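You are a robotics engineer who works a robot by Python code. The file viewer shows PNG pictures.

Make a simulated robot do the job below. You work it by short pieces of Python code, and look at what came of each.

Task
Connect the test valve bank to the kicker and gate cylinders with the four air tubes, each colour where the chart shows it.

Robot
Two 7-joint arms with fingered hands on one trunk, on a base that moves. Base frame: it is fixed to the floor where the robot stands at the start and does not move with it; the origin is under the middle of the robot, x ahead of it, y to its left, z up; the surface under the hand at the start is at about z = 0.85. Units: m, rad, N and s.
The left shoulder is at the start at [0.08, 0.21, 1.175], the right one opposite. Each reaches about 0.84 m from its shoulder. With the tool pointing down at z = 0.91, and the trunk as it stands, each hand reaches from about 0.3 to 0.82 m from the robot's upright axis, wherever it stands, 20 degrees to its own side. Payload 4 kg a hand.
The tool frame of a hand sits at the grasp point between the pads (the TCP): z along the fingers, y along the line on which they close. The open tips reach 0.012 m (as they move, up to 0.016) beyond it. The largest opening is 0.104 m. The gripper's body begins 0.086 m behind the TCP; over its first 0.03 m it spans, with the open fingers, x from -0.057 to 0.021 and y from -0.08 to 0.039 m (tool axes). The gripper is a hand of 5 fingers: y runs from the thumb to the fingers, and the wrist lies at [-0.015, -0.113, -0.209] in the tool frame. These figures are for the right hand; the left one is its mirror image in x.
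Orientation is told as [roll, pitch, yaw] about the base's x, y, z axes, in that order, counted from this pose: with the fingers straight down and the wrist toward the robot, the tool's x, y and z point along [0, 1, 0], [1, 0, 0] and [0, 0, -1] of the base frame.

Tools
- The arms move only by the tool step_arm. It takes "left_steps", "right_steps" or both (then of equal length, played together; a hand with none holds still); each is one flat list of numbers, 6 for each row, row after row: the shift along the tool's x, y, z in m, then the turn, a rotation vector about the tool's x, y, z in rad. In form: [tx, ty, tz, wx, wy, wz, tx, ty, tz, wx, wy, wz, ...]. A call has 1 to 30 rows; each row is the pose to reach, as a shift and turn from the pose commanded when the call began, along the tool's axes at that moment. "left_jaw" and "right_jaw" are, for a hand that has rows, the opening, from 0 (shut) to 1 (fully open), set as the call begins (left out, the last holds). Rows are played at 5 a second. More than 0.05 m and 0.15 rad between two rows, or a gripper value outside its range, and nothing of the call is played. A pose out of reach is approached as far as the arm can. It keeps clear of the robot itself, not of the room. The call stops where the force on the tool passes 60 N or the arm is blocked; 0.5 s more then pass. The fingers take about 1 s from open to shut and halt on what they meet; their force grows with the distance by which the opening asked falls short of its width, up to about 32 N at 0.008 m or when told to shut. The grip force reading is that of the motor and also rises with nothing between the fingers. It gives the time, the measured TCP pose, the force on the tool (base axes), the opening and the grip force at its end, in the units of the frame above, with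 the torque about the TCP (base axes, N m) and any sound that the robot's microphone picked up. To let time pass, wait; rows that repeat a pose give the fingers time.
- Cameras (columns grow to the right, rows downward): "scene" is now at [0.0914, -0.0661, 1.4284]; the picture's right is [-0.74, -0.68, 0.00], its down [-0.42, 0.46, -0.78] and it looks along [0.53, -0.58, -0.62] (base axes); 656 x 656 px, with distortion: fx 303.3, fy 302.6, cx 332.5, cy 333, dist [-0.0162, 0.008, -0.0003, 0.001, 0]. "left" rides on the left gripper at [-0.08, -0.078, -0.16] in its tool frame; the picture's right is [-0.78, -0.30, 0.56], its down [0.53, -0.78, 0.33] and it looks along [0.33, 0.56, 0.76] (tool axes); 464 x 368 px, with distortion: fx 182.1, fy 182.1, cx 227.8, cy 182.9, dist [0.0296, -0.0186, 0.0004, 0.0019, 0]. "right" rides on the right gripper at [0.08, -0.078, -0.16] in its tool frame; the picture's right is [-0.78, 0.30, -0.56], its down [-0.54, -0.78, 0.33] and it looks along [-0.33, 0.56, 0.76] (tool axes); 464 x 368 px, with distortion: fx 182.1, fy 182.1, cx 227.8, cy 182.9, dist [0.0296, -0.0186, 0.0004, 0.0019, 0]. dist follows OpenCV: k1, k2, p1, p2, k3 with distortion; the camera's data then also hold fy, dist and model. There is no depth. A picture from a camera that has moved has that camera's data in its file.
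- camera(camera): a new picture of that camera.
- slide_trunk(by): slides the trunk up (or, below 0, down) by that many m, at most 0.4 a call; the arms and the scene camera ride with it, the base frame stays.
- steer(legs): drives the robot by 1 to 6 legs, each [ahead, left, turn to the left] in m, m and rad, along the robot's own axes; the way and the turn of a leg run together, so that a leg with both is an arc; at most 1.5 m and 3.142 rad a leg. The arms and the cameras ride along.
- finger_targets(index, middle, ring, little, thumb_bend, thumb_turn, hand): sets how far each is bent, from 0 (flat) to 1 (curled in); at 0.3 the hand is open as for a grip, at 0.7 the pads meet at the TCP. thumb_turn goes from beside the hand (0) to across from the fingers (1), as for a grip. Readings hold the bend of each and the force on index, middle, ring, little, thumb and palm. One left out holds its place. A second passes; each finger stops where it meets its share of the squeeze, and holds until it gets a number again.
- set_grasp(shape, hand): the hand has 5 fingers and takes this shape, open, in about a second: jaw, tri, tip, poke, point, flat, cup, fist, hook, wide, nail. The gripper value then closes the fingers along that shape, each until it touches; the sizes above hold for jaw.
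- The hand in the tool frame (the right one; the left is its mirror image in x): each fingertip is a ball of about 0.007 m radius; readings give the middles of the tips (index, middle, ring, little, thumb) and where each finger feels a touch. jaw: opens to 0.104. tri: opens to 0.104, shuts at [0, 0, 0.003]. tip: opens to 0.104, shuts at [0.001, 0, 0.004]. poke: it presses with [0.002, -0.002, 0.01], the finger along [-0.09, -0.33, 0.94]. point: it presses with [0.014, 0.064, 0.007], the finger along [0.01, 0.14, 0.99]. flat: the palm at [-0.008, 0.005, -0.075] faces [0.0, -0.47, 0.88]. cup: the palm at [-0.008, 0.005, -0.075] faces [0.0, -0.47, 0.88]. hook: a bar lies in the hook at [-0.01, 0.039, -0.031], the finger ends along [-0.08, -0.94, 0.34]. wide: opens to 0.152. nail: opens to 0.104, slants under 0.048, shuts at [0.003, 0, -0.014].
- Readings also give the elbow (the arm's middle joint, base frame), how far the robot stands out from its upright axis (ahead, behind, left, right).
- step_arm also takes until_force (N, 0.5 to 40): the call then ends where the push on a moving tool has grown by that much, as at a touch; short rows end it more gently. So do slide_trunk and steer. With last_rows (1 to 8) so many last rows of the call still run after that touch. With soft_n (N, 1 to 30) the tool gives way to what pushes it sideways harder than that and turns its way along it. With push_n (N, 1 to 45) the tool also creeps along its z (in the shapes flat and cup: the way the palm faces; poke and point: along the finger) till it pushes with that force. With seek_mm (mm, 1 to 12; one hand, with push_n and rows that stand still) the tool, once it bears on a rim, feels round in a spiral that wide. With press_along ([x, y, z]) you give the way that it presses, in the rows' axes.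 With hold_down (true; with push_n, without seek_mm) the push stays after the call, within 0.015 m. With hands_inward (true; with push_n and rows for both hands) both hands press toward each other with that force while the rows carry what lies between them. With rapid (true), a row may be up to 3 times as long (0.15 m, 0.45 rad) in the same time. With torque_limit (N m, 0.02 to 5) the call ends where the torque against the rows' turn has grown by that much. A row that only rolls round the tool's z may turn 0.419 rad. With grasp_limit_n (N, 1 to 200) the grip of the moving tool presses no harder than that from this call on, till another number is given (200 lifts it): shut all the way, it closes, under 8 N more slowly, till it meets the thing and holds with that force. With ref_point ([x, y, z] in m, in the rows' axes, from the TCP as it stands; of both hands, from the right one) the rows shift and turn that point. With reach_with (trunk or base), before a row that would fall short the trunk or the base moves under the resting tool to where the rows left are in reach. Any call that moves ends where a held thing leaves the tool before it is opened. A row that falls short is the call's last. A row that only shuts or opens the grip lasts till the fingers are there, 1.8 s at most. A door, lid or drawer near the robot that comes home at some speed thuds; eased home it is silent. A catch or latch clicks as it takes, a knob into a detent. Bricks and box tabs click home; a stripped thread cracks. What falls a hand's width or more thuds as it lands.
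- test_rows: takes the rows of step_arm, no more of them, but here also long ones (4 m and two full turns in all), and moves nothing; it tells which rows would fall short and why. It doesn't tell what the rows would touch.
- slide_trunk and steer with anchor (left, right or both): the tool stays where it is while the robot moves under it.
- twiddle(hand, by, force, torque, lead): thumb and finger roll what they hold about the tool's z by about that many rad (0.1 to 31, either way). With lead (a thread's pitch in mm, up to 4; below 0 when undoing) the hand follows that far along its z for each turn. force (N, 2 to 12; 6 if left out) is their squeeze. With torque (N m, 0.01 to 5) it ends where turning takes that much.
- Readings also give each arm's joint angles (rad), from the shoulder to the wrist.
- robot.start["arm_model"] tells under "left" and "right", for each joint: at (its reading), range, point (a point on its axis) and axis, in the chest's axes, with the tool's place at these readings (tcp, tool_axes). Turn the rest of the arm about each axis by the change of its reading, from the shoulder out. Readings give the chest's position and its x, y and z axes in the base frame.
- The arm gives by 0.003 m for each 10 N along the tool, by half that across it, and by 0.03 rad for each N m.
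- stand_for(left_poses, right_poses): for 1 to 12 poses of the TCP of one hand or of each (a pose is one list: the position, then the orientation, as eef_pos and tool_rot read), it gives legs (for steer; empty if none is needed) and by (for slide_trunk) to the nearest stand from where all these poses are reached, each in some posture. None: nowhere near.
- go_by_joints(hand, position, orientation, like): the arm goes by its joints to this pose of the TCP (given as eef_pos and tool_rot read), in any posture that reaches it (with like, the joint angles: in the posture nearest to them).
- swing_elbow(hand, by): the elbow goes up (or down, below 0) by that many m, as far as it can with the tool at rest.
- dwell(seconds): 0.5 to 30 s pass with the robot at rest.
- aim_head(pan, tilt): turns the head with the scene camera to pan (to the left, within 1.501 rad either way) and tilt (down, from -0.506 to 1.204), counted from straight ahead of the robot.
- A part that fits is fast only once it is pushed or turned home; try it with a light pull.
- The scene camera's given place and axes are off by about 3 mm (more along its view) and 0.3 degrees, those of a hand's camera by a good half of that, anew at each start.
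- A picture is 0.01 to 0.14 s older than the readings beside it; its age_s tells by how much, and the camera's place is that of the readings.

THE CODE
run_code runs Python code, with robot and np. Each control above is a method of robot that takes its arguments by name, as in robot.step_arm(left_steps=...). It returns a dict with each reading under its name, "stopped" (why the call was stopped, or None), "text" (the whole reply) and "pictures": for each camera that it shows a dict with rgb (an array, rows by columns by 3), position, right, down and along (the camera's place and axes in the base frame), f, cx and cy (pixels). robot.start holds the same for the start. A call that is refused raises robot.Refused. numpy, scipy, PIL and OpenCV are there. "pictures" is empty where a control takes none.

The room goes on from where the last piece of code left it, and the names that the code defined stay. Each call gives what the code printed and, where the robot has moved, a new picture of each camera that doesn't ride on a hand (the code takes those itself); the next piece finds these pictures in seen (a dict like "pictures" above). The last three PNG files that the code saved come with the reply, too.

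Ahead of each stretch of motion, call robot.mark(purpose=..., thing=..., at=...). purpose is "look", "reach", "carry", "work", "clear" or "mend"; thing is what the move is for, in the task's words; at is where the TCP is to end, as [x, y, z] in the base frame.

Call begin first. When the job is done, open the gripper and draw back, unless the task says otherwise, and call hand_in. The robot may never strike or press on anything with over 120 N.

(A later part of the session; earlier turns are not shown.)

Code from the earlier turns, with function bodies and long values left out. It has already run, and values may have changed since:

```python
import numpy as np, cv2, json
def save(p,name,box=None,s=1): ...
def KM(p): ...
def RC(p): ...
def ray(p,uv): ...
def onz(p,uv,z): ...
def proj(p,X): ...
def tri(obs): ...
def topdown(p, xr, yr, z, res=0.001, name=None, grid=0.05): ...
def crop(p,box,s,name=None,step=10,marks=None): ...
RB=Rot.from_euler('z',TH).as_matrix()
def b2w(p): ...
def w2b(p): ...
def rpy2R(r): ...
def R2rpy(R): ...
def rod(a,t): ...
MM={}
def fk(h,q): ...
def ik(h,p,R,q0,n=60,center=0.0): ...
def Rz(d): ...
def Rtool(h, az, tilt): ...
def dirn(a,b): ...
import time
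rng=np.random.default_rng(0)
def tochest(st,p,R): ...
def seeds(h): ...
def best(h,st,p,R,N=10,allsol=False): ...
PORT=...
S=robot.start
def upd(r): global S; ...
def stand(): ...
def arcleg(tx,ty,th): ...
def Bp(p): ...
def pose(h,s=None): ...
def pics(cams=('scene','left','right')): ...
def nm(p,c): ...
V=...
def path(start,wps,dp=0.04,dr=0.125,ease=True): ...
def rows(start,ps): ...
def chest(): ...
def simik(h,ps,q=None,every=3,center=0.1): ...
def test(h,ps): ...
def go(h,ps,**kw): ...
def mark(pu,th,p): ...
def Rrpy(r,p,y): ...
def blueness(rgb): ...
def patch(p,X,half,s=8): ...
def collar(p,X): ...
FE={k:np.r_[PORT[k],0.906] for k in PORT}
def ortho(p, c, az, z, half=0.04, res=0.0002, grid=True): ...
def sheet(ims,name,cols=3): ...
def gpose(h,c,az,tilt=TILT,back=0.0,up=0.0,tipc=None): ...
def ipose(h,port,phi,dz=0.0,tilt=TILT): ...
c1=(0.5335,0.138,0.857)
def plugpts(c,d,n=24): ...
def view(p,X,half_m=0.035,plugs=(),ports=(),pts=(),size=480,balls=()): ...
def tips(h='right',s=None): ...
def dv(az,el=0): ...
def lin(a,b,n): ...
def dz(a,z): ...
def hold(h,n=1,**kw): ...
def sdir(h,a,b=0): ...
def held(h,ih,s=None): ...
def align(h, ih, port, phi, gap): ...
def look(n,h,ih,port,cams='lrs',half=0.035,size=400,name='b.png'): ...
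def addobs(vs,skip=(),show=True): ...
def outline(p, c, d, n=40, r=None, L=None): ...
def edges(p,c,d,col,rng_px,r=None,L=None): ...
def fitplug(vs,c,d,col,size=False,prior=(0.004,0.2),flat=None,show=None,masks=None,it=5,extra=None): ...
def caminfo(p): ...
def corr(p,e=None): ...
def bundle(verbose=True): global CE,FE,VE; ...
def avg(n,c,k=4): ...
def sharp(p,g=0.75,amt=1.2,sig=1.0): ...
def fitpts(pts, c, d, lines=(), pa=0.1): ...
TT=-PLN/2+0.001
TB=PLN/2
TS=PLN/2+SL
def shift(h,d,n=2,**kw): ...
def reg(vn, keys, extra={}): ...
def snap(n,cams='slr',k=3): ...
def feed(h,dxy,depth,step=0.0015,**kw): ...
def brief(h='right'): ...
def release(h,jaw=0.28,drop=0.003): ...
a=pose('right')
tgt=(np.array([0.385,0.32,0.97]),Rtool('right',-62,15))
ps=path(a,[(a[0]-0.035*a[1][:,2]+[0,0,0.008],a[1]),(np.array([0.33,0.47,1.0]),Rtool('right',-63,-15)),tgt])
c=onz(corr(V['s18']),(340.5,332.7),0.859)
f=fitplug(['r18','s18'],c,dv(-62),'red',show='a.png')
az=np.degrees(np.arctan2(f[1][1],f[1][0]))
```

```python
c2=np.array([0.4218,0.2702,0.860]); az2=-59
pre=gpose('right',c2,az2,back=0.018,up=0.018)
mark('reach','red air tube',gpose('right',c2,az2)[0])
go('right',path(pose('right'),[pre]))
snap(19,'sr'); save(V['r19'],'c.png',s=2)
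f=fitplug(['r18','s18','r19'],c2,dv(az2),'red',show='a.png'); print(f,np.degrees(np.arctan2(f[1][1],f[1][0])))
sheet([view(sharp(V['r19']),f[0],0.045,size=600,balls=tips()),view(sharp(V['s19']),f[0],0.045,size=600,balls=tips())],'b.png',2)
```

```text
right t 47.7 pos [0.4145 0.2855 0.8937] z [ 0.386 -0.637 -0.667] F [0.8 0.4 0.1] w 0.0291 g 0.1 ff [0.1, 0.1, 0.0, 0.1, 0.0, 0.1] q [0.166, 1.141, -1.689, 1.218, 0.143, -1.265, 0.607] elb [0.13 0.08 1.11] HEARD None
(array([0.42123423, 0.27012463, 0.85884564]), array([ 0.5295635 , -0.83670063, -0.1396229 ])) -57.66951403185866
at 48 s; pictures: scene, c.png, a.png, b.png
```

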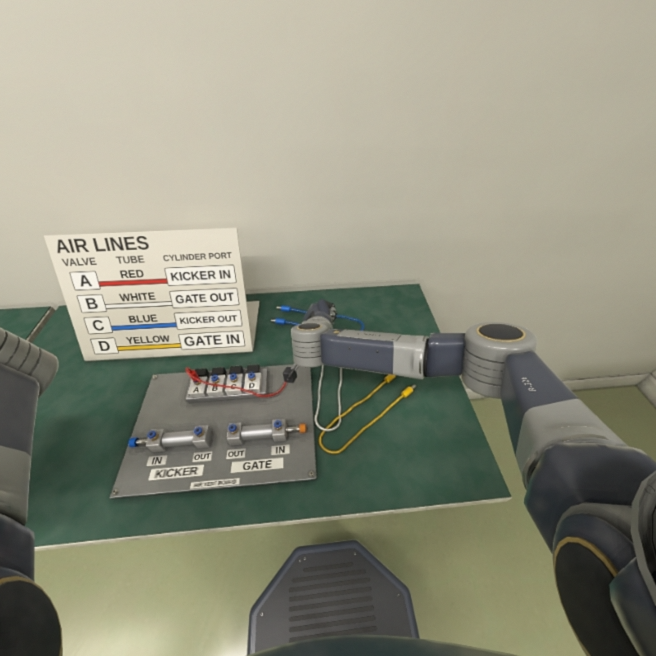

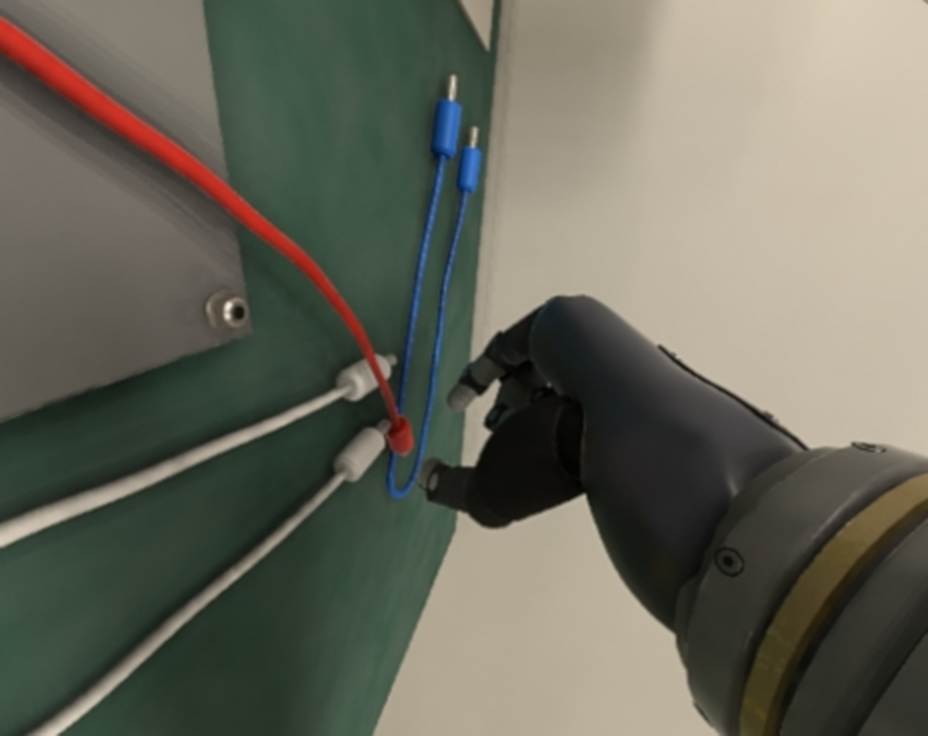

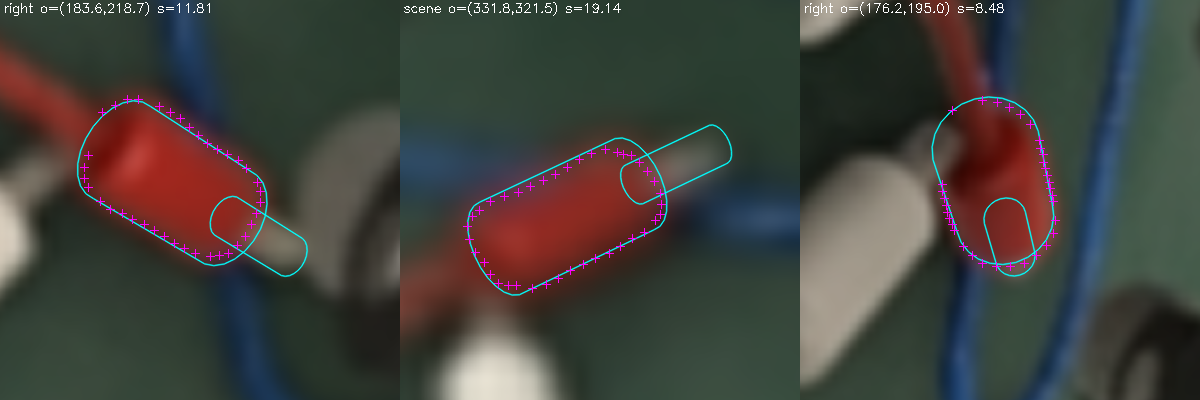

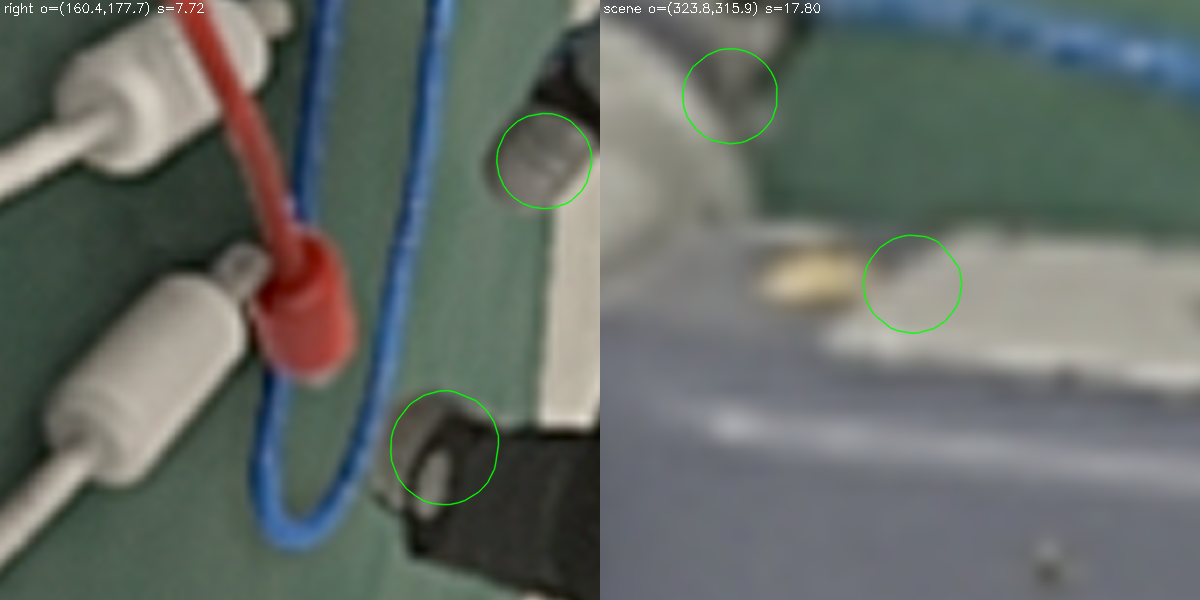

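```python
def descend(h,g,jaw=None):
    a=pose(h); kw={} if jaw is None else {h+'_jaw':jaw}
    n=max(1,int(np.ceil(np.linalg.norm(a[0]-g[0]-[0,0,0.010])/0.012)))
    ps=lin(a,dz(g,0.010),n)+lin(dz(g,0.010),dz(g,0.003),2)+lin(dz(g,0.003),dz(g,-0.003),6)
    r=go(h,ps,until_force=2.0,**kw); print(np.round(tips(h),4),S.get(h+'_touch')); return r
c2=np.array([0.4213,0.2701,0.8585]); az2=-58
g=gpose('right',c2,az2,tilt=42)
descend('right',g)
snap(20,'r')
sheet([view(sharp(V['r20']),f[0],0.04,size=600,balls=tips(),plugs=[f]),view(sharp(V['r20']),f[0],0.04,size=600)],'b.png',2)
```

```text
STOPPED: stopped in row 10 (right hand): the force on the tool changed by as much as was asked; the commanded pose now lies on the row's line, as far along as the tool got
right t 50.6 pos [0.4195 0.2716 0.8613] z [ 0.357 -0.567 -0.742] F [1.1 0.  1.3] w 0.0297 g 0.2 ff [0.1, 0.0, 0.1, 0.0, 0.0, 0.0] q [0.243, 1.094, -1.676, 1.19, 0.166, -1.121, 0.59] elb [0.12 0.06 1.1 ] HEARD None
[[0.4396 0.2811 0.8588]
 [0.4009 0.258  0.859 ]] None
at 51 s; pictures: scene, b.png
```

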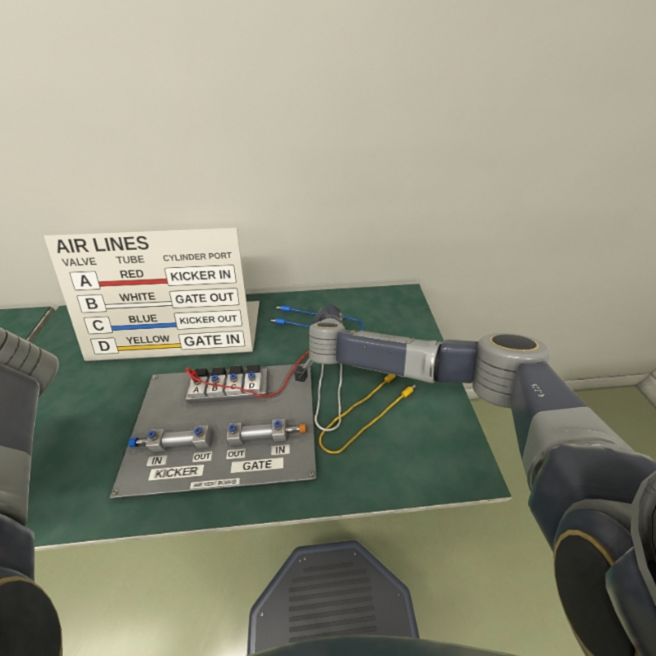

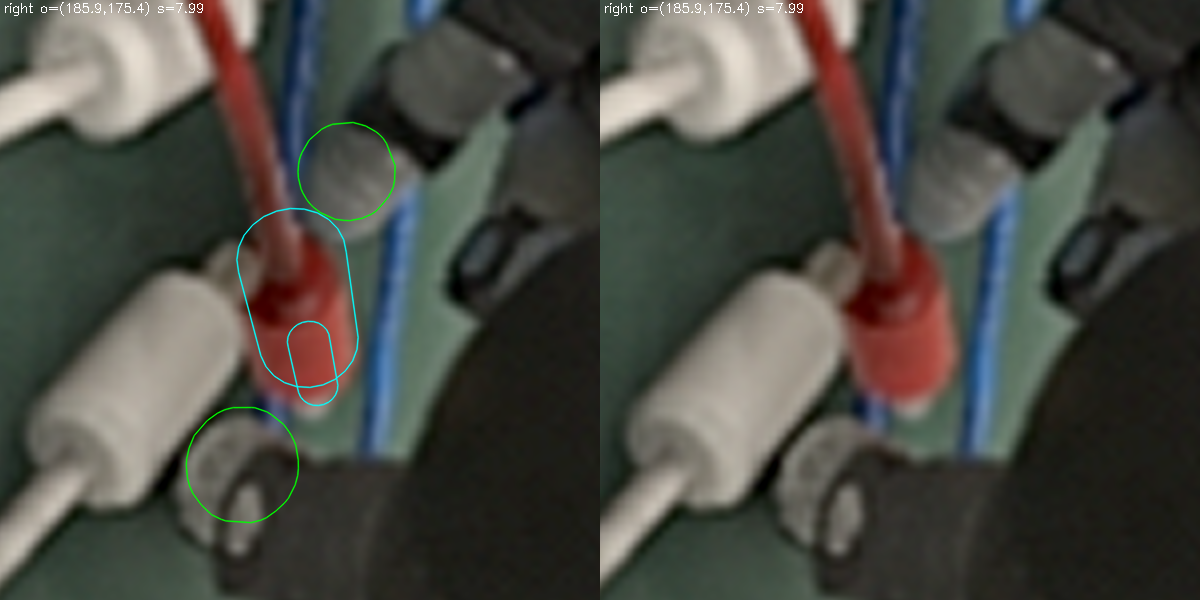

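```python
def close(h,lim=20):
    hold(h,4,**{h+'_jaw':0.0},grasp_limit_n=lim); print(S.get(h+'_touch'),S[h+'_fingertips'][0],S[h+'_fingertips'][4])
close('right')
snap(21,'r')
sheet([view(sharp(V['r21']),f[0],0.04,size=600),view(sharp(V['r8']),c1,0.04,size=600)],'b.png',2)
```

```text
right t 52.9 pos [0.4217 0.2716 0.8634] z [ 0.361 -0.567 -0.74 ] F [2.6 1.2 2.4] w 0.0058 g 19.5 ff [18.0, 0.1, 0.1, 0.1, 18.3, 0.0] q [0.244, 1.096, -1.676, 1.189, 0.164, -1.115, 0.588] elb [0.12 0.06 1.1 ] HEARD None
[[0.0001, 0.0106, 0.0045], None, None, None, [0.0002, -0.0036, 0.0034]] [0.0014, 0.013, 0.0056] [-0.0005, -0.0088, 0.0022]
at 53 s; pictures: scene, b.png
```

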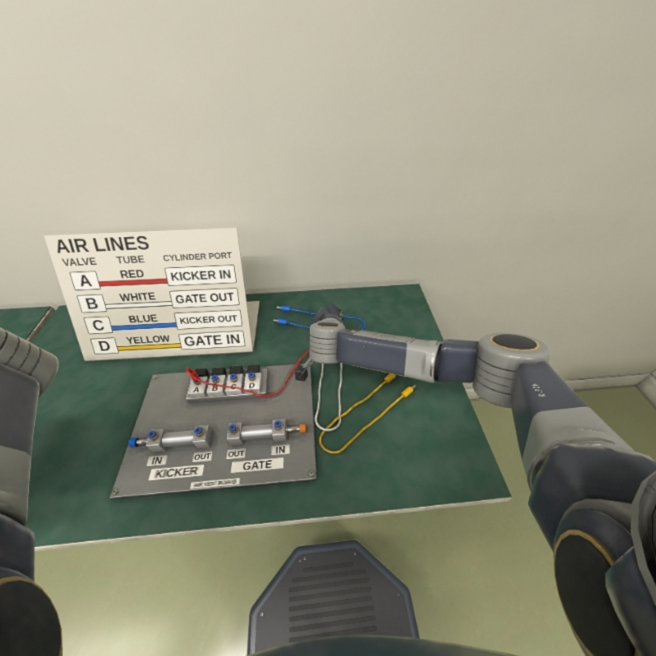

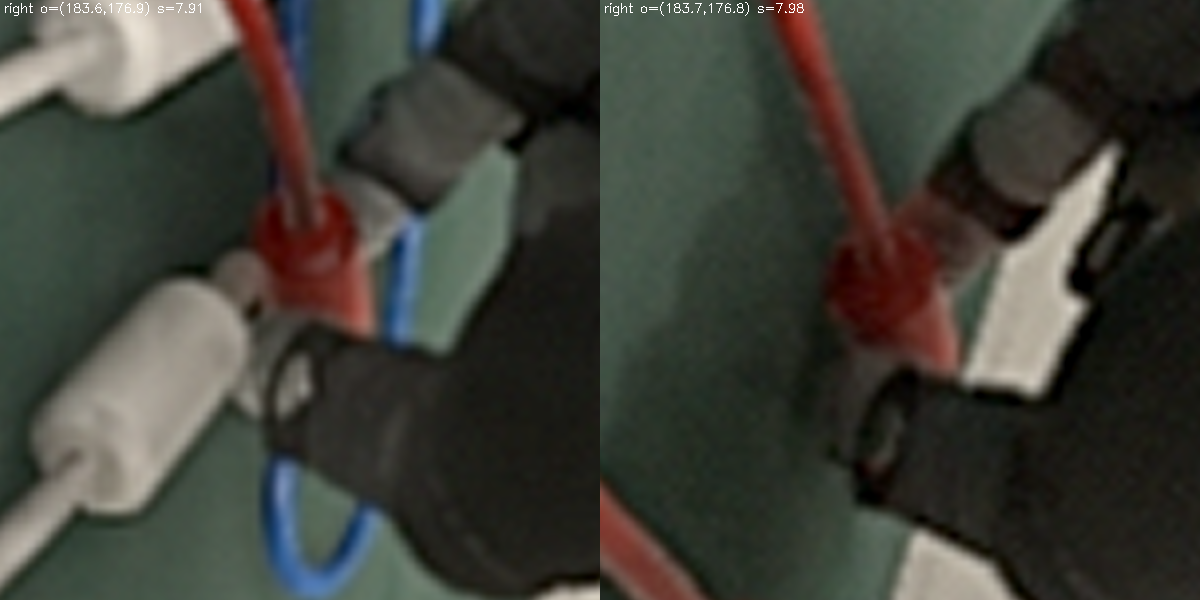

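```python
G2=pose('right')
CAML=np.array([-0.08,-0.078,-0.16]); 
def camat(h,p,R):
    ref=V['l10'] if h=='left' else V['r5']; t,Rr=pose(h,ref['S']); q=dict(ref); q['ve']=np.zeros(6)
    q['position']=p+R@(np.array([-0.08 if h=='left' else 0.08,-0.078,-0.16]))
    for k in ('right','down','along'): q[k]=R@Rr.T@np.array(ref[k])
    return q
maskL=np.zeros((368,464),np.uint8)
cv2.fillPoly(maskL,[np.array([(0,222),(55,220),(160,143),(190,143),(232,168),(228,200),(232,245),(268,262),(268,295),(215,285),(165,258),(125,325),(118,368),(0,368)])],1)
DT=cv2.distanceTransform(1-maskL,cv2.DIST_L2,3)
PP=np.array([FE[k]+[0,0,z] for k in PORT for z in (0,0.06)])
def viewscore(p,R):
    q=camat('left',p,R); uv=proj(q,PP)
    m=np.minimum(np.minimum(uv[:,0],464-uv[:,0]),np.minimum(uv[:,1],368-uv[:,1])).min()
    if m<0: return m,q
    return min(m,DT[uv[:,1].astype(int),uv[:,0].astype(int)].min()),q
c,A=chest(); res=[]; t0=time.time()
rg=MM['left']['rg']
while time.time()-t0<40:
    cp=np.array([rng.uniform(-0.04,0.08),rng.uniform(0.76,0.88),rng.uniform(1.0,1.1)])
    R=Rrpy(rng.uniform(-70,40),rng.uniform(-70,0),rng.uniform(-70,10)); p=cp-R@CAML
    if p[2]<0.925 or p[0]>0.27 or np.linalg.norm(p-FE['KI'])<0.19 or p[1]<0.84: continue
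    m,q=viewscore(p,R)
    if m<8: continue
    for q0 in (np.array(S['left_joint angles']),np.array([1.3,0.6,-0.8,1.6,-1.2,-1.2,0.]),np.array([0.8,0.3,0.5,1.7,-1.2,-1.5,-0.5])):
        qq,e,pts,mg=ik('left',A.T@(p-c),A.T@R,q0,n=30,center=0.3)
        el=A@pts[3]+c
        if e<1e-3 and el[2]>0.95: res.append((mg,m,p,R,qq,el,cp))
res.sort(key=lambda r:-r[0]); print(len(res))
for r in res[:14]: print('mg %.2f m %.0f'%r[:2],r[2].round(2),np.degrees(R2rpy(r[3])).round(),r[4].round(1),'el',r[5].round(2),'cam',r[6].round(2))
```

```text
274
mg 0.32 m 20 [0.21 0.84 1.02] [ 16. -39. -51.] [ 1.5  0.8 -0.5  1.2  1.7 -1.7 -1.5] el [-0.13  0.76  1.  ] cam [0.02 0.88 1.07]
mg 0.32 m 15 [0.21 0.84 1.03] [ 20. -40. -54.] [ 1.5  0.8 -0.5  1.2  1.8 -1.7 -1.6] el [-0.13  0.76  1.  ] cam [0.02 0.88 1.07]
mg 0.32 m 15 [0.22 0.84 0.98] [-11. -28. -31.] [ 1.4  0.8 -0.6  1.1  1.6 -1.7 -1.2] el [-0.11  0.77  1.02] cam [0.06 0.88 1.09]
mg 0.32 m 9 [0.2  0.84 1.01] [  8. -33. -41.] [ 1.5  0.7 -0.5  1.3  1.6 -1.7 -1.3] el [-0.13  0.74  0.99] cam [0.02 0.86 1.08]
mg 0.31 m 12 [0.2  0.84 1.04] [ 24. -38. -56.] [ 1.5  0.8 -0.5  1.3  1.7 -1.7 -1.5] el [-0.13  0.76  1.  ] cam [0.02 0.88 1.08]
mg 0.30 m 11 [0.19 0.85 1.04] [ 21. -36. -52.] [ 1.5  0.8 -0.5  1.3  1.7 -1.7 -1.5] el [-0.13  0.76  1.  ] cam [0.01 0.88 1.09]
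mg 0.30 m 9 [0.2  0.84 1.02] [ 21. -33. -55.] [ 1.5  0.8 -0.5  1.3  1.7 -1.7 -1.5] el [-0.14  0.76  1.  ] cam [0.01 0.87 1.09]
mg 0.29 m 10 [0.19 0.85 1.03] [ 21. -42. -51.] [ 1.5  0.7 -0.4  1.3  1.7 -1.7 -1.5] el [-0.13  0.74  0.99] cam [0.   0.87 1.07]
mg 0.28 m 28 [0.19 0.85 1.03] [ 12. -36. -46.] [ 1.5  0.8 -0.5  1.3  1.7 -1.7 -1.4] el [-0.13  0.76  1.  ] cam [0.01 0.87 1.1 ]
mg 0.27 m 25 [0.18 0.85 1.01] [  2. -35. -38.] [ 1.5  0.8 -0.5  1.2  1.6 -1.7 -1.3] el [-0.13  0.76  1.  ] cam [0.01 0.88 1.1 ]
mg 0.27 m 20 [0.19 0.84 1.  ] [  6. -43. -42.] [ 1.5  0.7 -0.5  1.2  1.7 -1.7 -1.4] el [-0.13  0.74  0.99] cam [0.   0.88 1.06]
mg 0.27 m 28 [0.18 0.85 0.99] [  3. -39. -39.] [ 1.5  0.7 -0.5  1.2  1.7 -1.7 -1.4] el [-0.13  0.74  0.99] cam [0.   0.88 1.06]
mg 0.27 m 13 [0.18 0.85 1.05] [ 21. -35. -51.] [ 1.5  0.7 -0.4  1.4  1.7 -1.7 -1.4] el [-0.14  0.75  1.  ] cam [-0.01  0.87  1.1 ]
mg 0.27 m 20 [0.18 0.85 0.99] [  1. -41. -37.] [ 1.5  0.7 -0.5  1.2  1.7 -1.7 -1.4] el [-0.13  0.74  0.99] cam [0.   0.88 1.06]
at 53 s; pictures: none, as the robot has not moved
```

```python
PARK=(np.array([0.18,0.85,0.99]),Rrpy(3,-39,-39))
qq,e,pts,mg=ik('left',A.T@(PARK[0]-c),A.T@PARK[1],np.array([1.5,0.7,-0.5,1.2,1.7,-1.7,-1.4]),center=0.3); print(qq.round(2),e,mg)
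q0=np.array(S['left_joint angles'])
for t in np.linspace(0,1,11):
    p,R,pts,_=fk('left',q0+(qq-q0)*t); p=A@p+c; R=A@R
    print('%.1f'%t,'tcp',p.round(2),'z',R[:,2].round(2),'elb',(A@pts[3]+c).round(2),'wr',(A@pts[5]+c).round(2),'cam',(p+R@CAML).round(2))
```

```text
[ 1.48  0.7  -0.44  1.18  1.65 -1.76 -1.41] 6.60319786734146e-05 0.2495580049162105
0.0 tcp [0.13 0.89 0.94] z [ 0.33 -0.09 -0.94] elb [0.12 0.72 1.19] wr [-0.04  0.95  1.1 ] cam [-0.02  0.85  1.06]
0.1 tcp [0.1  0.97 0.97] z [ 0.32  0.14 -0.94] elb [0.1  0.73 1.16] wr [-0.07  0.98  1.14] cam [-0.04  0.89  1.08]
0.2 tcp [0.08 1.03 1.01] z [ 0.31  0.32 -0.89] elb [0.08 0.75 1.14] wr [-0.09  0.99  1.17] cam [-0.05  0.91  1.1 ]
0.3 tcp [0.07 1.06 1.05] z [ 0.32  0.44 -0.84] elb [0.06 0.76 1.11] wr [-0.1  1.   1.2] cam [-0.06  0.93  1.13]
0.4 tcp [0.08 1.07 1.08] z [ 0.35  0.5  -0.79] elb [0.03 0.77 1.09] wr [-0.1   1.01  1.22] cam [-0.05  0.95  1.14]
0.5 tcp [0.1  1.07 1.09] z [ 0.4   0.5  -0.76] elb [0.   0.78 1.07] wr [-0.08  1.01  1.23] cam [-0.05  0.95  1.15]
0.6 tcp [0.13 1.04 1.09] z [ 0.46  0.44 -0.77] elb [-0.03  0.78  1.05] wr [-0.07  1.02  1.23] cam [-0.03  0.95  1.14]
0.7 tcp [0.15 1.01 1.07] z [ 0.52  0.31 -0.8 ] elb [-0.06  0.77  1.03] wr [-0.04  1.02  1.21] cam [-0.02  0.94  1.13]
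0.8 tcp [0.17 0.96 1.04] z [ 0.55  0.12 -0.83] elb [-0.08  0.77  1.02] wr [-0.02  1.01  1.18] cam [-0.01  0.92  1.11]
0.9 tcp [0.18 0.91 1.01] z [ 0.55 -0.1  -0.83] elb [-0.11  0.76  1.  ] wr [-0.    1.01  1.13] cam [-0.    0.9   1.09]
1.0 tcp [0.18 0.85 0.99] z [ 0.52 -0.35 -0.78] elb [-0.13  0.74  0.99] wr [0.01 0.99 1.08] cam [0.   0.88 1.06]
at 53 s; pictures: none, as the robot has not moved
```

```python
def wpose(p,R): return [float(v) for v in b2w(p)],[float(v) for v in R2rpy(RB@R)]
mark('carry','red air tube',ipose('right','KI',115,0.03)[0])
a=pose('right')
go('right',path(a,[(a[0]+[-0.003,0.005,0.03],a[1]),(a[0]+[-0.03,0.04,0.09],Rtool('right',-58,25))]))
print(S.get('right_touch'))
mark('clear','kicker cylinder',PARK[0])
P_,O_=wpose(*PARK)
r=upd(robot.go_by_joints(hand='left',position=P_,orientation=O_,like=[float(v) for v in qq])); brief('left')
snap(22); save(V['l22'],'a.png',s=2); save(V['r22'],'b.png',s=2)
```

```text
right t 55.2 pos [0.3909 0.3116 0.9514] z [ 0.217 -0.358 -0.908] F [ 0.4  0.2 -0.2] w 0.0058 g 19.5 ff [19.7, 0.1, 0.1, 0.0, 19.8, 0.0] q [0.295, 1.211, -1.44, 1.395, 0.525, -1.25, 0.459] elb [0.12 0.04 1.12] HEARD None
[[0.0014, 0.0091, 0.0043], None, None, None, [0.0009, -0.0039, 0.003]]
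left t 60.5 pos [0.181  0.8498 0.9898] z [ 0.517 -0.35  -0.781] F [0.4 0.2 0.3] w 0.1036 g 0.1 ff [0.0, 0.0, 0.0, 0.0, 0.0, 0.0] q [1.557, 0.731, -0.578, 1.171, 1.731, -1.705, -1.414] elb [-0.15  0.75  1.  ] HEARD None
at 60 s; pictures: scene, a.png, b.png
```

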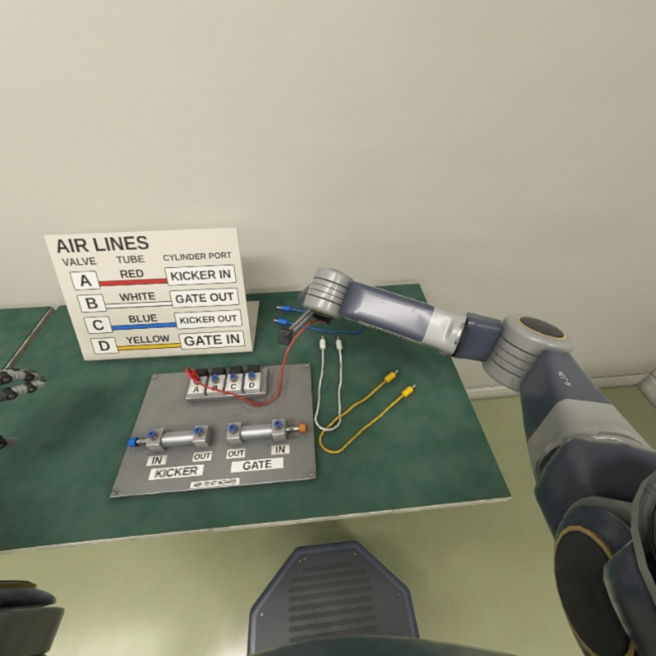

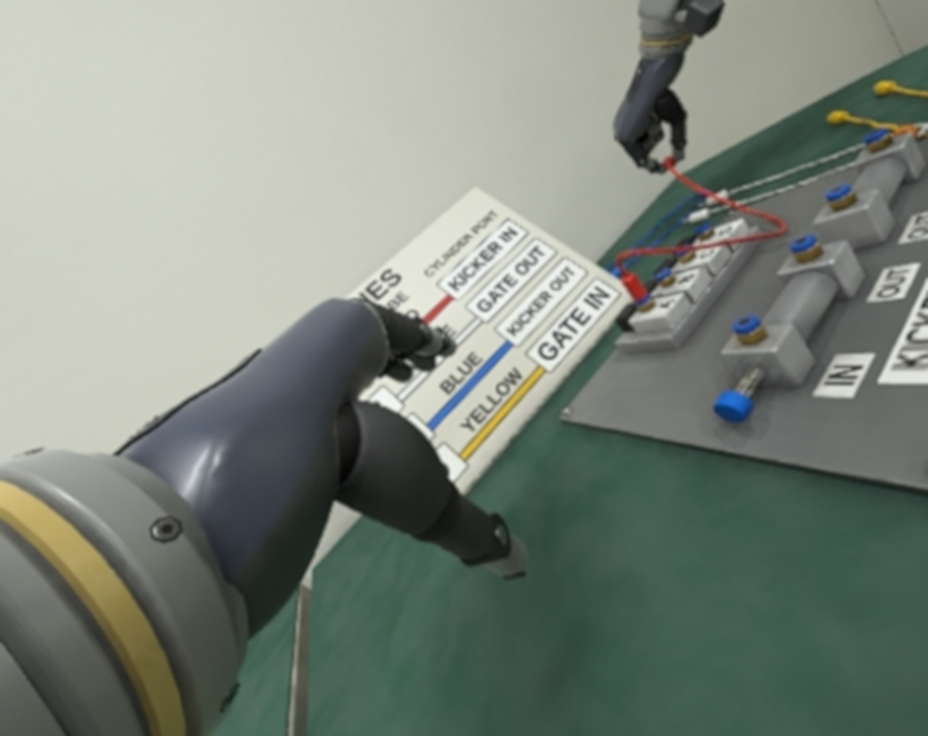

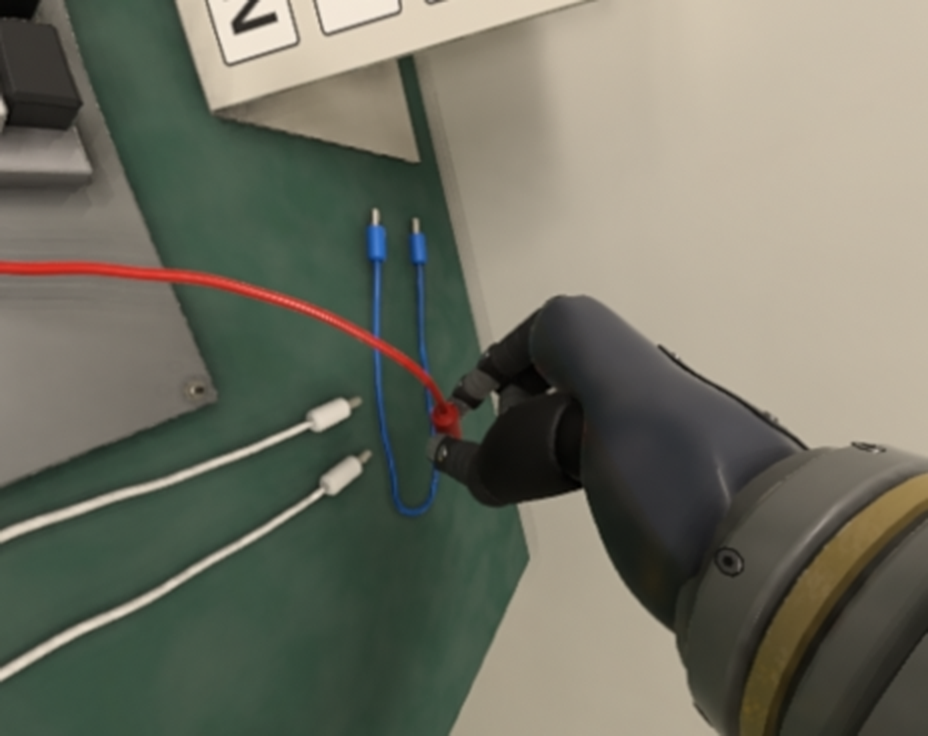

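```python
def ihtouch(h,a):
    t=S[h+'_touch']; return ((np.array(t[0])+np.array(t[4]))/2,sdir(h,a))
IH=ihtouch('right',50); print(IH)
hv=align('right',IH,'KI',118,0.012)
mark('carry','red air tube',hv[0])
ps=path(pose('right'),[(np.array([0.30,0.52,1.14]),Rtool('right',-60,-15)),(np.array([0.21,0.73,1.15]),Rtool('right',-62,-38)),(np.array([0.18,0.715,1.03]),hv[1]),dz(hv,0.02),hv])
print(len(ps)); simik('right',ps,every=4)
r=robot.test_rows(right_steps=rows(pose('right'),ps)); print(r['text'])
if 'every row is in reach' in r['text']:
    go('right',ps); print(S.get('right_touch'))
    snap(23); reg('l23',['KO','GO','GI']); reg('s23',['GI','GO','B','C','D']); save(V['l23'],'a.png',s=2); save(V['r23'],'c.png',s=2)
    look(23,'right',IH,'KI')
```

```text
(array([0.001 , 0.0031, 0.0032]), array([-0.64278761,  0.        ,  0.76604444]))
21
0 err 0.0000 mg 0.74 [ 0.28  1.23 -1.4   1.39  0.58 -1.27  0.45] elb [0.13 0.05 1.13] wr [0.26 0.32 1.17]
4 err 0.0000 mg 0.58 [ 0.12  1.42 -1.14  1.35  0.91 -1.43  0.54] elb [0.15 0.09 1.18] wr [0.25 0.35 1.29]
8 err 0.0000 mg 0.64 [-0.11  1.48 -1.02  1.22  1.05 -1.37  0.78] elb [0.16 0.16 1.2 ] wr [0.23 0.42 1.34]
12 err 0.0000 mg 0.67 [-0.45  1.49 -1.01  0.95  0.99 -1.17  0.98] elb [0.14 0.26 1.2 ] wr [0.2  0.53 1.32]
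16 err 0.0000 mg 0.93 [-0.45  1.23 -1.07  1.1   0.82 -0.94  1.19] elb [0.12 0.25 1.12] wr [0.15 0.54 1.21]
20 err 0.0000 mg 1.19 [-0.27  0.92 -1.19  1.32  0.61 -0.81  1.24] elb [0.09 0.19 1.05] wr [0.13 0.48 1.1 ]
every row is in reach
right fingertips at the last pose, as now bent (base frame): [[0.996, -0.537, 0.945], [0.947, -0.526, 0.988], [0.929, -0.525, 0.983], [0.917, -0.525, 0.978], [0.991, -0.515, 0.947]]
right t 65.1 pos [0.158  0.6654 0.9468] z [-0.3    0.572 -0.764] F [ 0.6 -0.6 -0.1] w 0.0057 g 20.1 ff [19.6, 0.0, 0.0, 0.1, 19.6, 0.0] q [-0.286, 0.881, -1.138, 1.318, 0.578, -0.826, 1.211] elb [0.08 0.19 1.04] HEARD None
[[0.001, 0.0089, 0.0043], None, None, None, [0.0007, -0.004, 0.0029]]
l23 ['KO', 'GO', 'GI'] [ 0.  -0.  -0.1  0.2  0.1 -0.2] [-0.7 -0.1  0.1 -1.9 -0.2  1.2]
s23 ['GI', 'GO'] [ 0.1 -0.9 -0.1  0.3] [ 0.1 -0.2  0.  -0.5 -0.1  0.2]
at 65 s; pictures: scene, a.png, c.png, b.png
```

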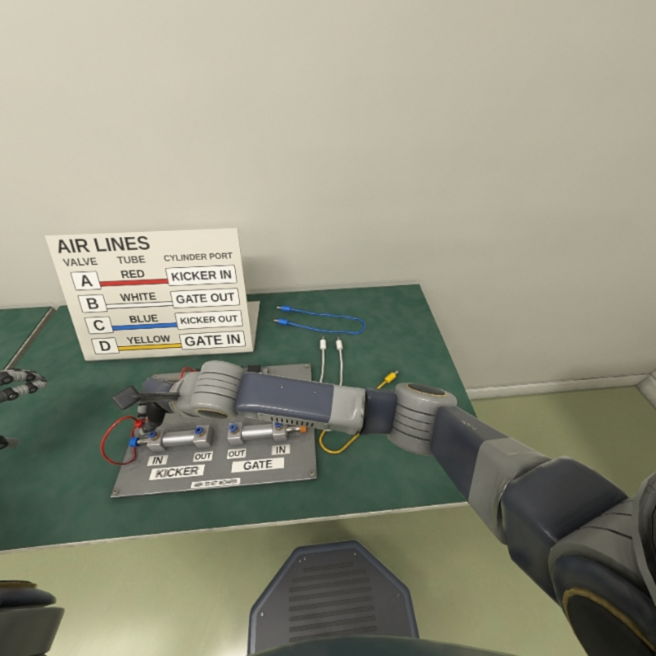

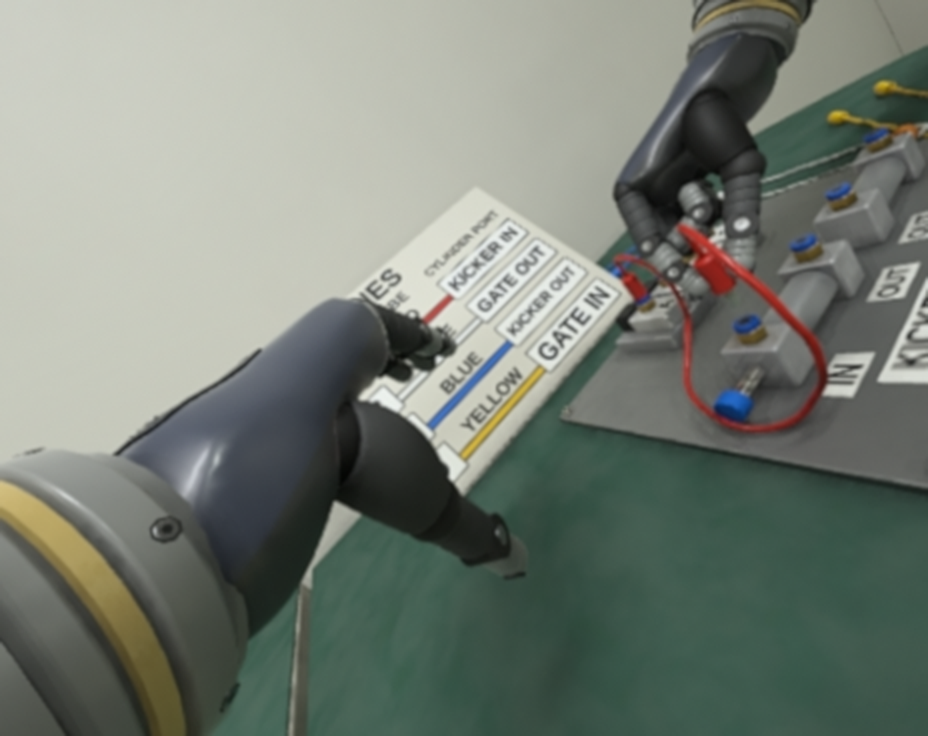

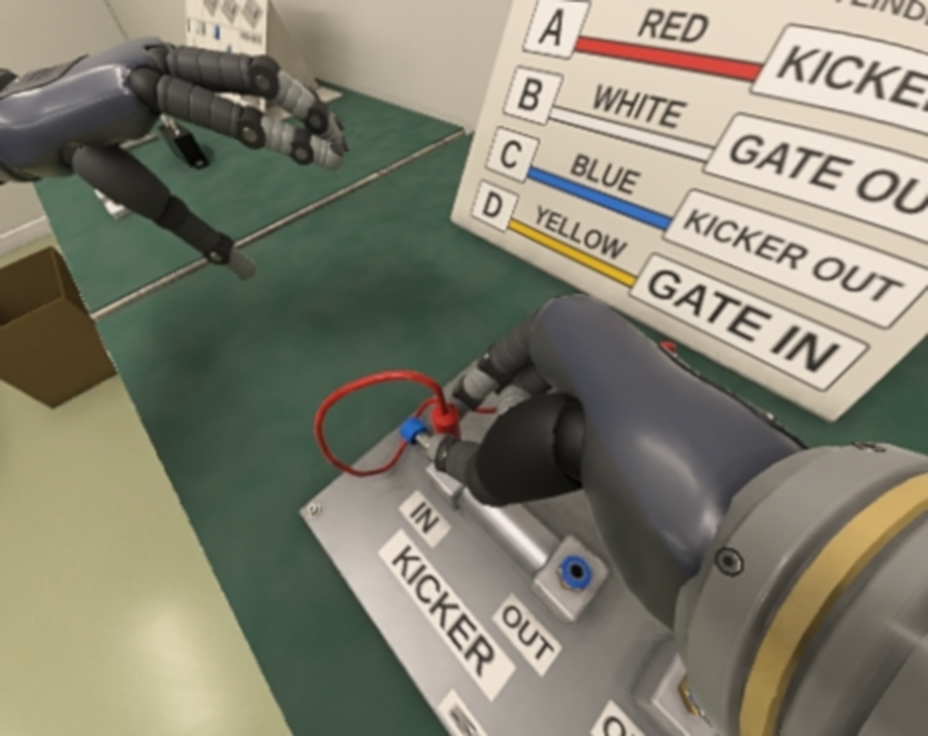

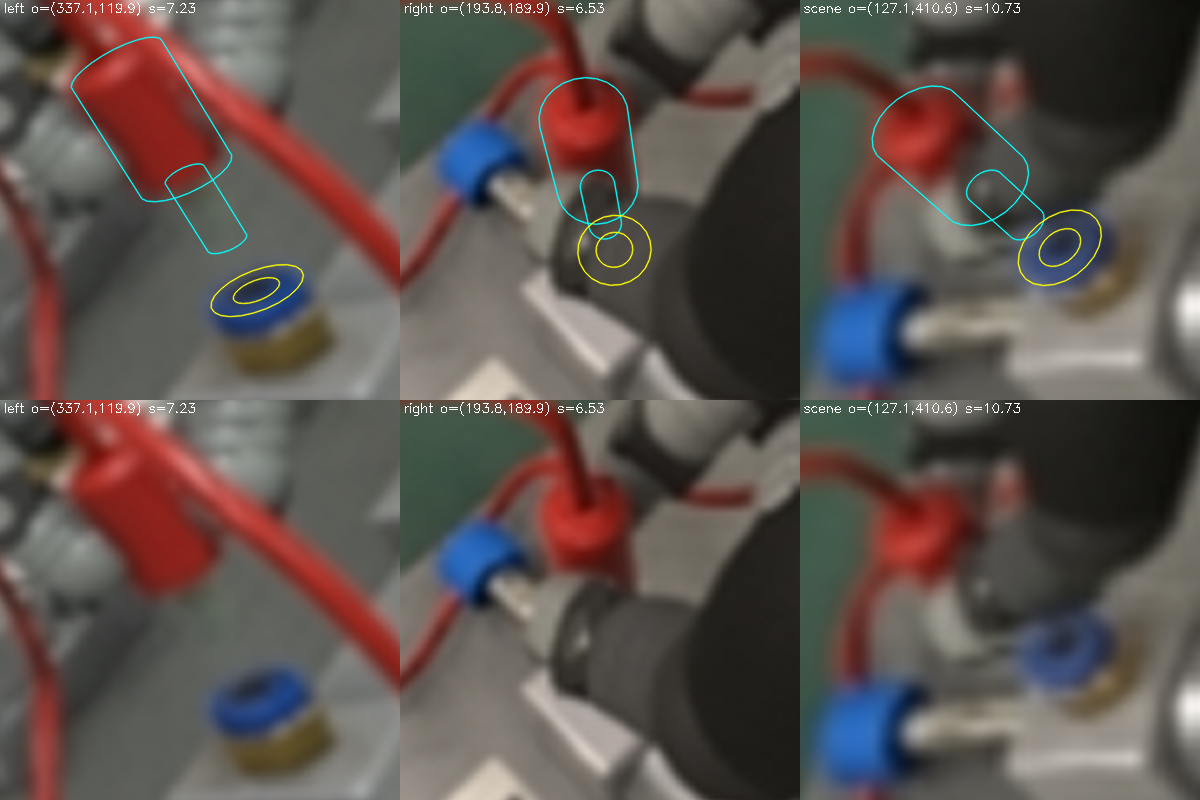

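```python
reg('l23',['KI','KO','GO','GI']); reg('s23',['KI','KO','GO']); reg('r23',['KO'])
def zoom(n,h,ih,cams='lrs',half=0.026,S_=600):
    hp=held(h,ih); X=hp[0]+hp[1]*0.01
    for c,nm_ in zip(cams,'abc'):
        p=corr(V[c+str(n)]); uv=proj(p,X)[0]; r=int(np.ceil(max(np.linalg.norm(proj(p,X+half*np.array(p[k]))[0]-uv) for k in ('right','down'))))
        u,v=int(uv[0]),int(uv[1]); crop(sharp(p),(u-r,v-r,u+r,v+r),S_//(2*r),nm_+'.png',step=5)
        print(c,'pred top',proj(p,hp[0]+hp[1]*TT)[0].round(1),'bottom',proj(p,hp[0]+hp[1]*TB)[0].round(1),'tip',proj(p,hp[0]+hp[1]*TS)[0].round(1))
zoom(23,'right',IH)
```

```text
l23 ['KI', 'KO', 'GO', 'GI'] [ 0.  -0.2 -0.   0.1 -0.1  0.3  0.1 -0.2] [-0.1 -0.8  0.6 -1.7  0.   0.2]
s23 ['KI', 'KO', 'GO'] [ 0.3 -0.4 -0.1  0.2 -0.1  0.1] [ 0.   0.   0.2 -0.  -0.4 -0.3]
r23 ['KO'] [-0.  0.] [-0.4  0.4 -0.1  0.5  0.4 -0.4]
l pred top [353.3 129.8] bottom [362.5 144.4] tip [368.3 153.7]
r pred top [222.5 207.7] bottom [224.5 217.8] tip [225.6 223.6]
s pred top [138.2 422.4] bottom [144.2 427.8] tip [148.  431.3]
at 65 s; pictures: a.png, b.png, c.png
```

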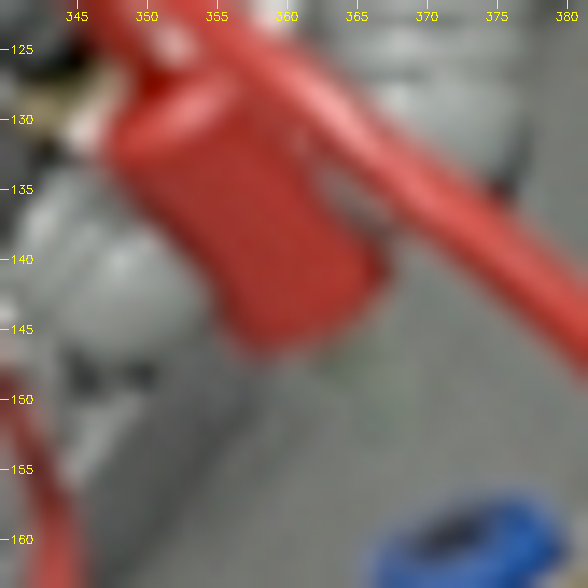

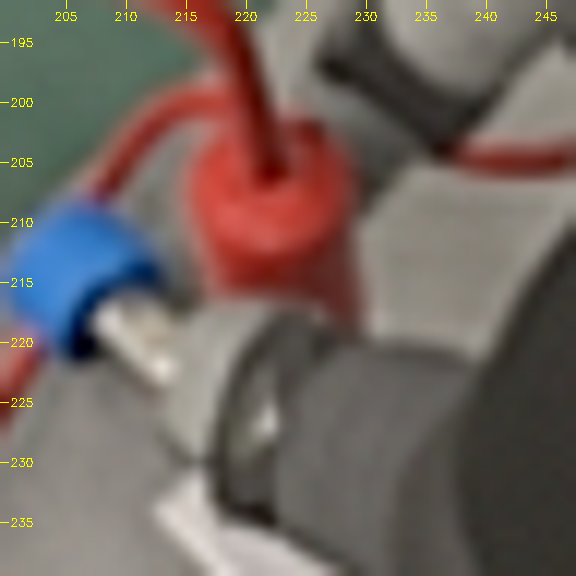

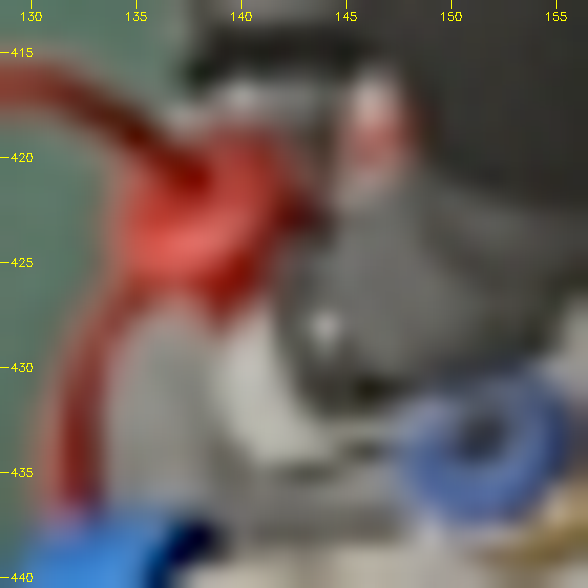

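```python
hp=held('right',IH)
f=fitpts([('r23',TT,(222.2,207.3)),('l23',TT,(352.4,129.5)),('s23',TT,(138.3,422.5)),('l23',TB,(361.8,143.3))],*hp,lines=[('r23',(223.6,216.5)),('l23',(366.5,150.5))])
print(f,'tip',f[0]+f[1]*TS,FE['KI'],hp)
def toih(h,f): t,R=pose(h); return (R.T@(f[0]-t),R.T@f[1])
IH2=toih('right',f); look(23,'right',IH2,'KI')
```

```text
res [ 0.1 -0.3  0.4 -0.4 -0.5 -0.4  0.4  0.5  0.3 -0. ]
(array([0.1592949 , 0.6695791 , 0.94617406]), array([-0.01244299,  0.01039789, -0.99986852])) tip [0.15894961 0.66986764 0.91842771] [0.1599599  0.66898518 0.90345666] (array([0.15941094, 0.66939374, 0.94501169]), array([ 8.41086094e-04,  4.82245545e-03, -9.99988018e-01]))
at 65 s; pictures: b.png
```

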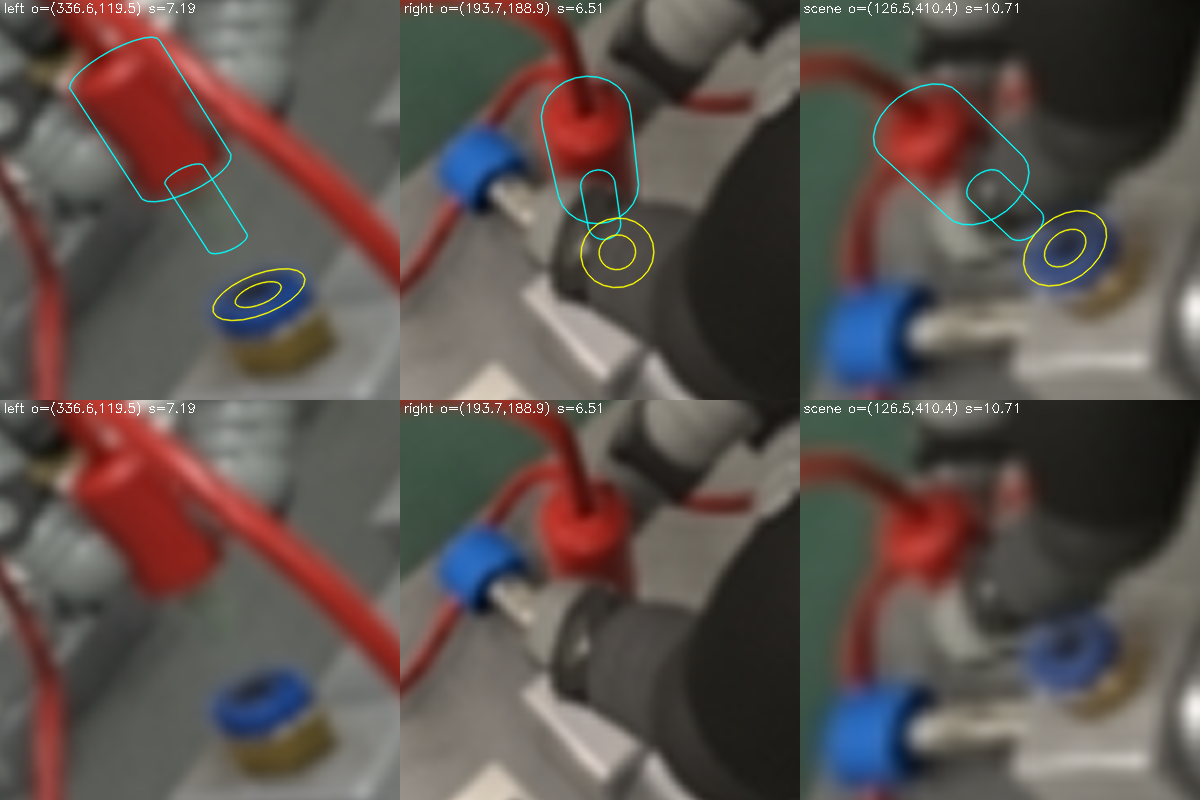

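```python
def enter(h,dxy,gap,Rfix=None,about=None):
    a=pose(h); R=a[1]; p=a[0].copy()
    if Rfix is not None: R=Rfix@R; p=about+Rfix@(p-about)
    b=(p+[dxy[0],dxy[1],-max(gap-0.003,0.0005)],R)
    ps=lin(a,b,3)+lin(b,dz(b,-0.018),12)
    r=go(h,ps,until_force=4); d=a[0][2]-pose(h)[0][2]; print('sunk',round(d,4),'in hole',round(d-gap,4),S.get(h+'_touch')); return d-gap
mark('work','red air tube into kicker IN',pose('right')[0]-[0,0,0.028])
enter('right',(0.0008,-0.0006),0.0125)
snap(24,'lr'); V['l24']['ve']=V['l23']['ve']; zoom(24,'right',IH2,'lr')
```

```text
STOPPED: stopped in row 10 (right hand): the force on the tool changed by as much as was asked; the commanded pose now lies on the row's line, as far along as the tool got
right t 67.6 pos [0.1589 0.6639 0.9312] z [-0.301  0.569 -0.765] F [-0.6  0.5  1.6] w 0.0057 g 20.2 ff [19.8, 0.0, 0.0, 0.0, 19.8, 0.0] q [-0.284, 0.855, -1.141, 1.299, 0.565, -0.798, 1.197] elb [0.08 0.19 1.03] HEARD None
sunk 0.0156 in hole 0.0031 [[0.0007, 0.0088, 0.0032], None, None, None, [0.0002, -0.004, 0.0037]]
l pred top [358.6 138.7] bottom [367.7 152.8] tip [373.6 161.8]
r pred top [221.9 206.4] bottom [223.6 216.8] tip [224.6 222.7]
at 68 s; pictures: scene, a.png, b.png
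```

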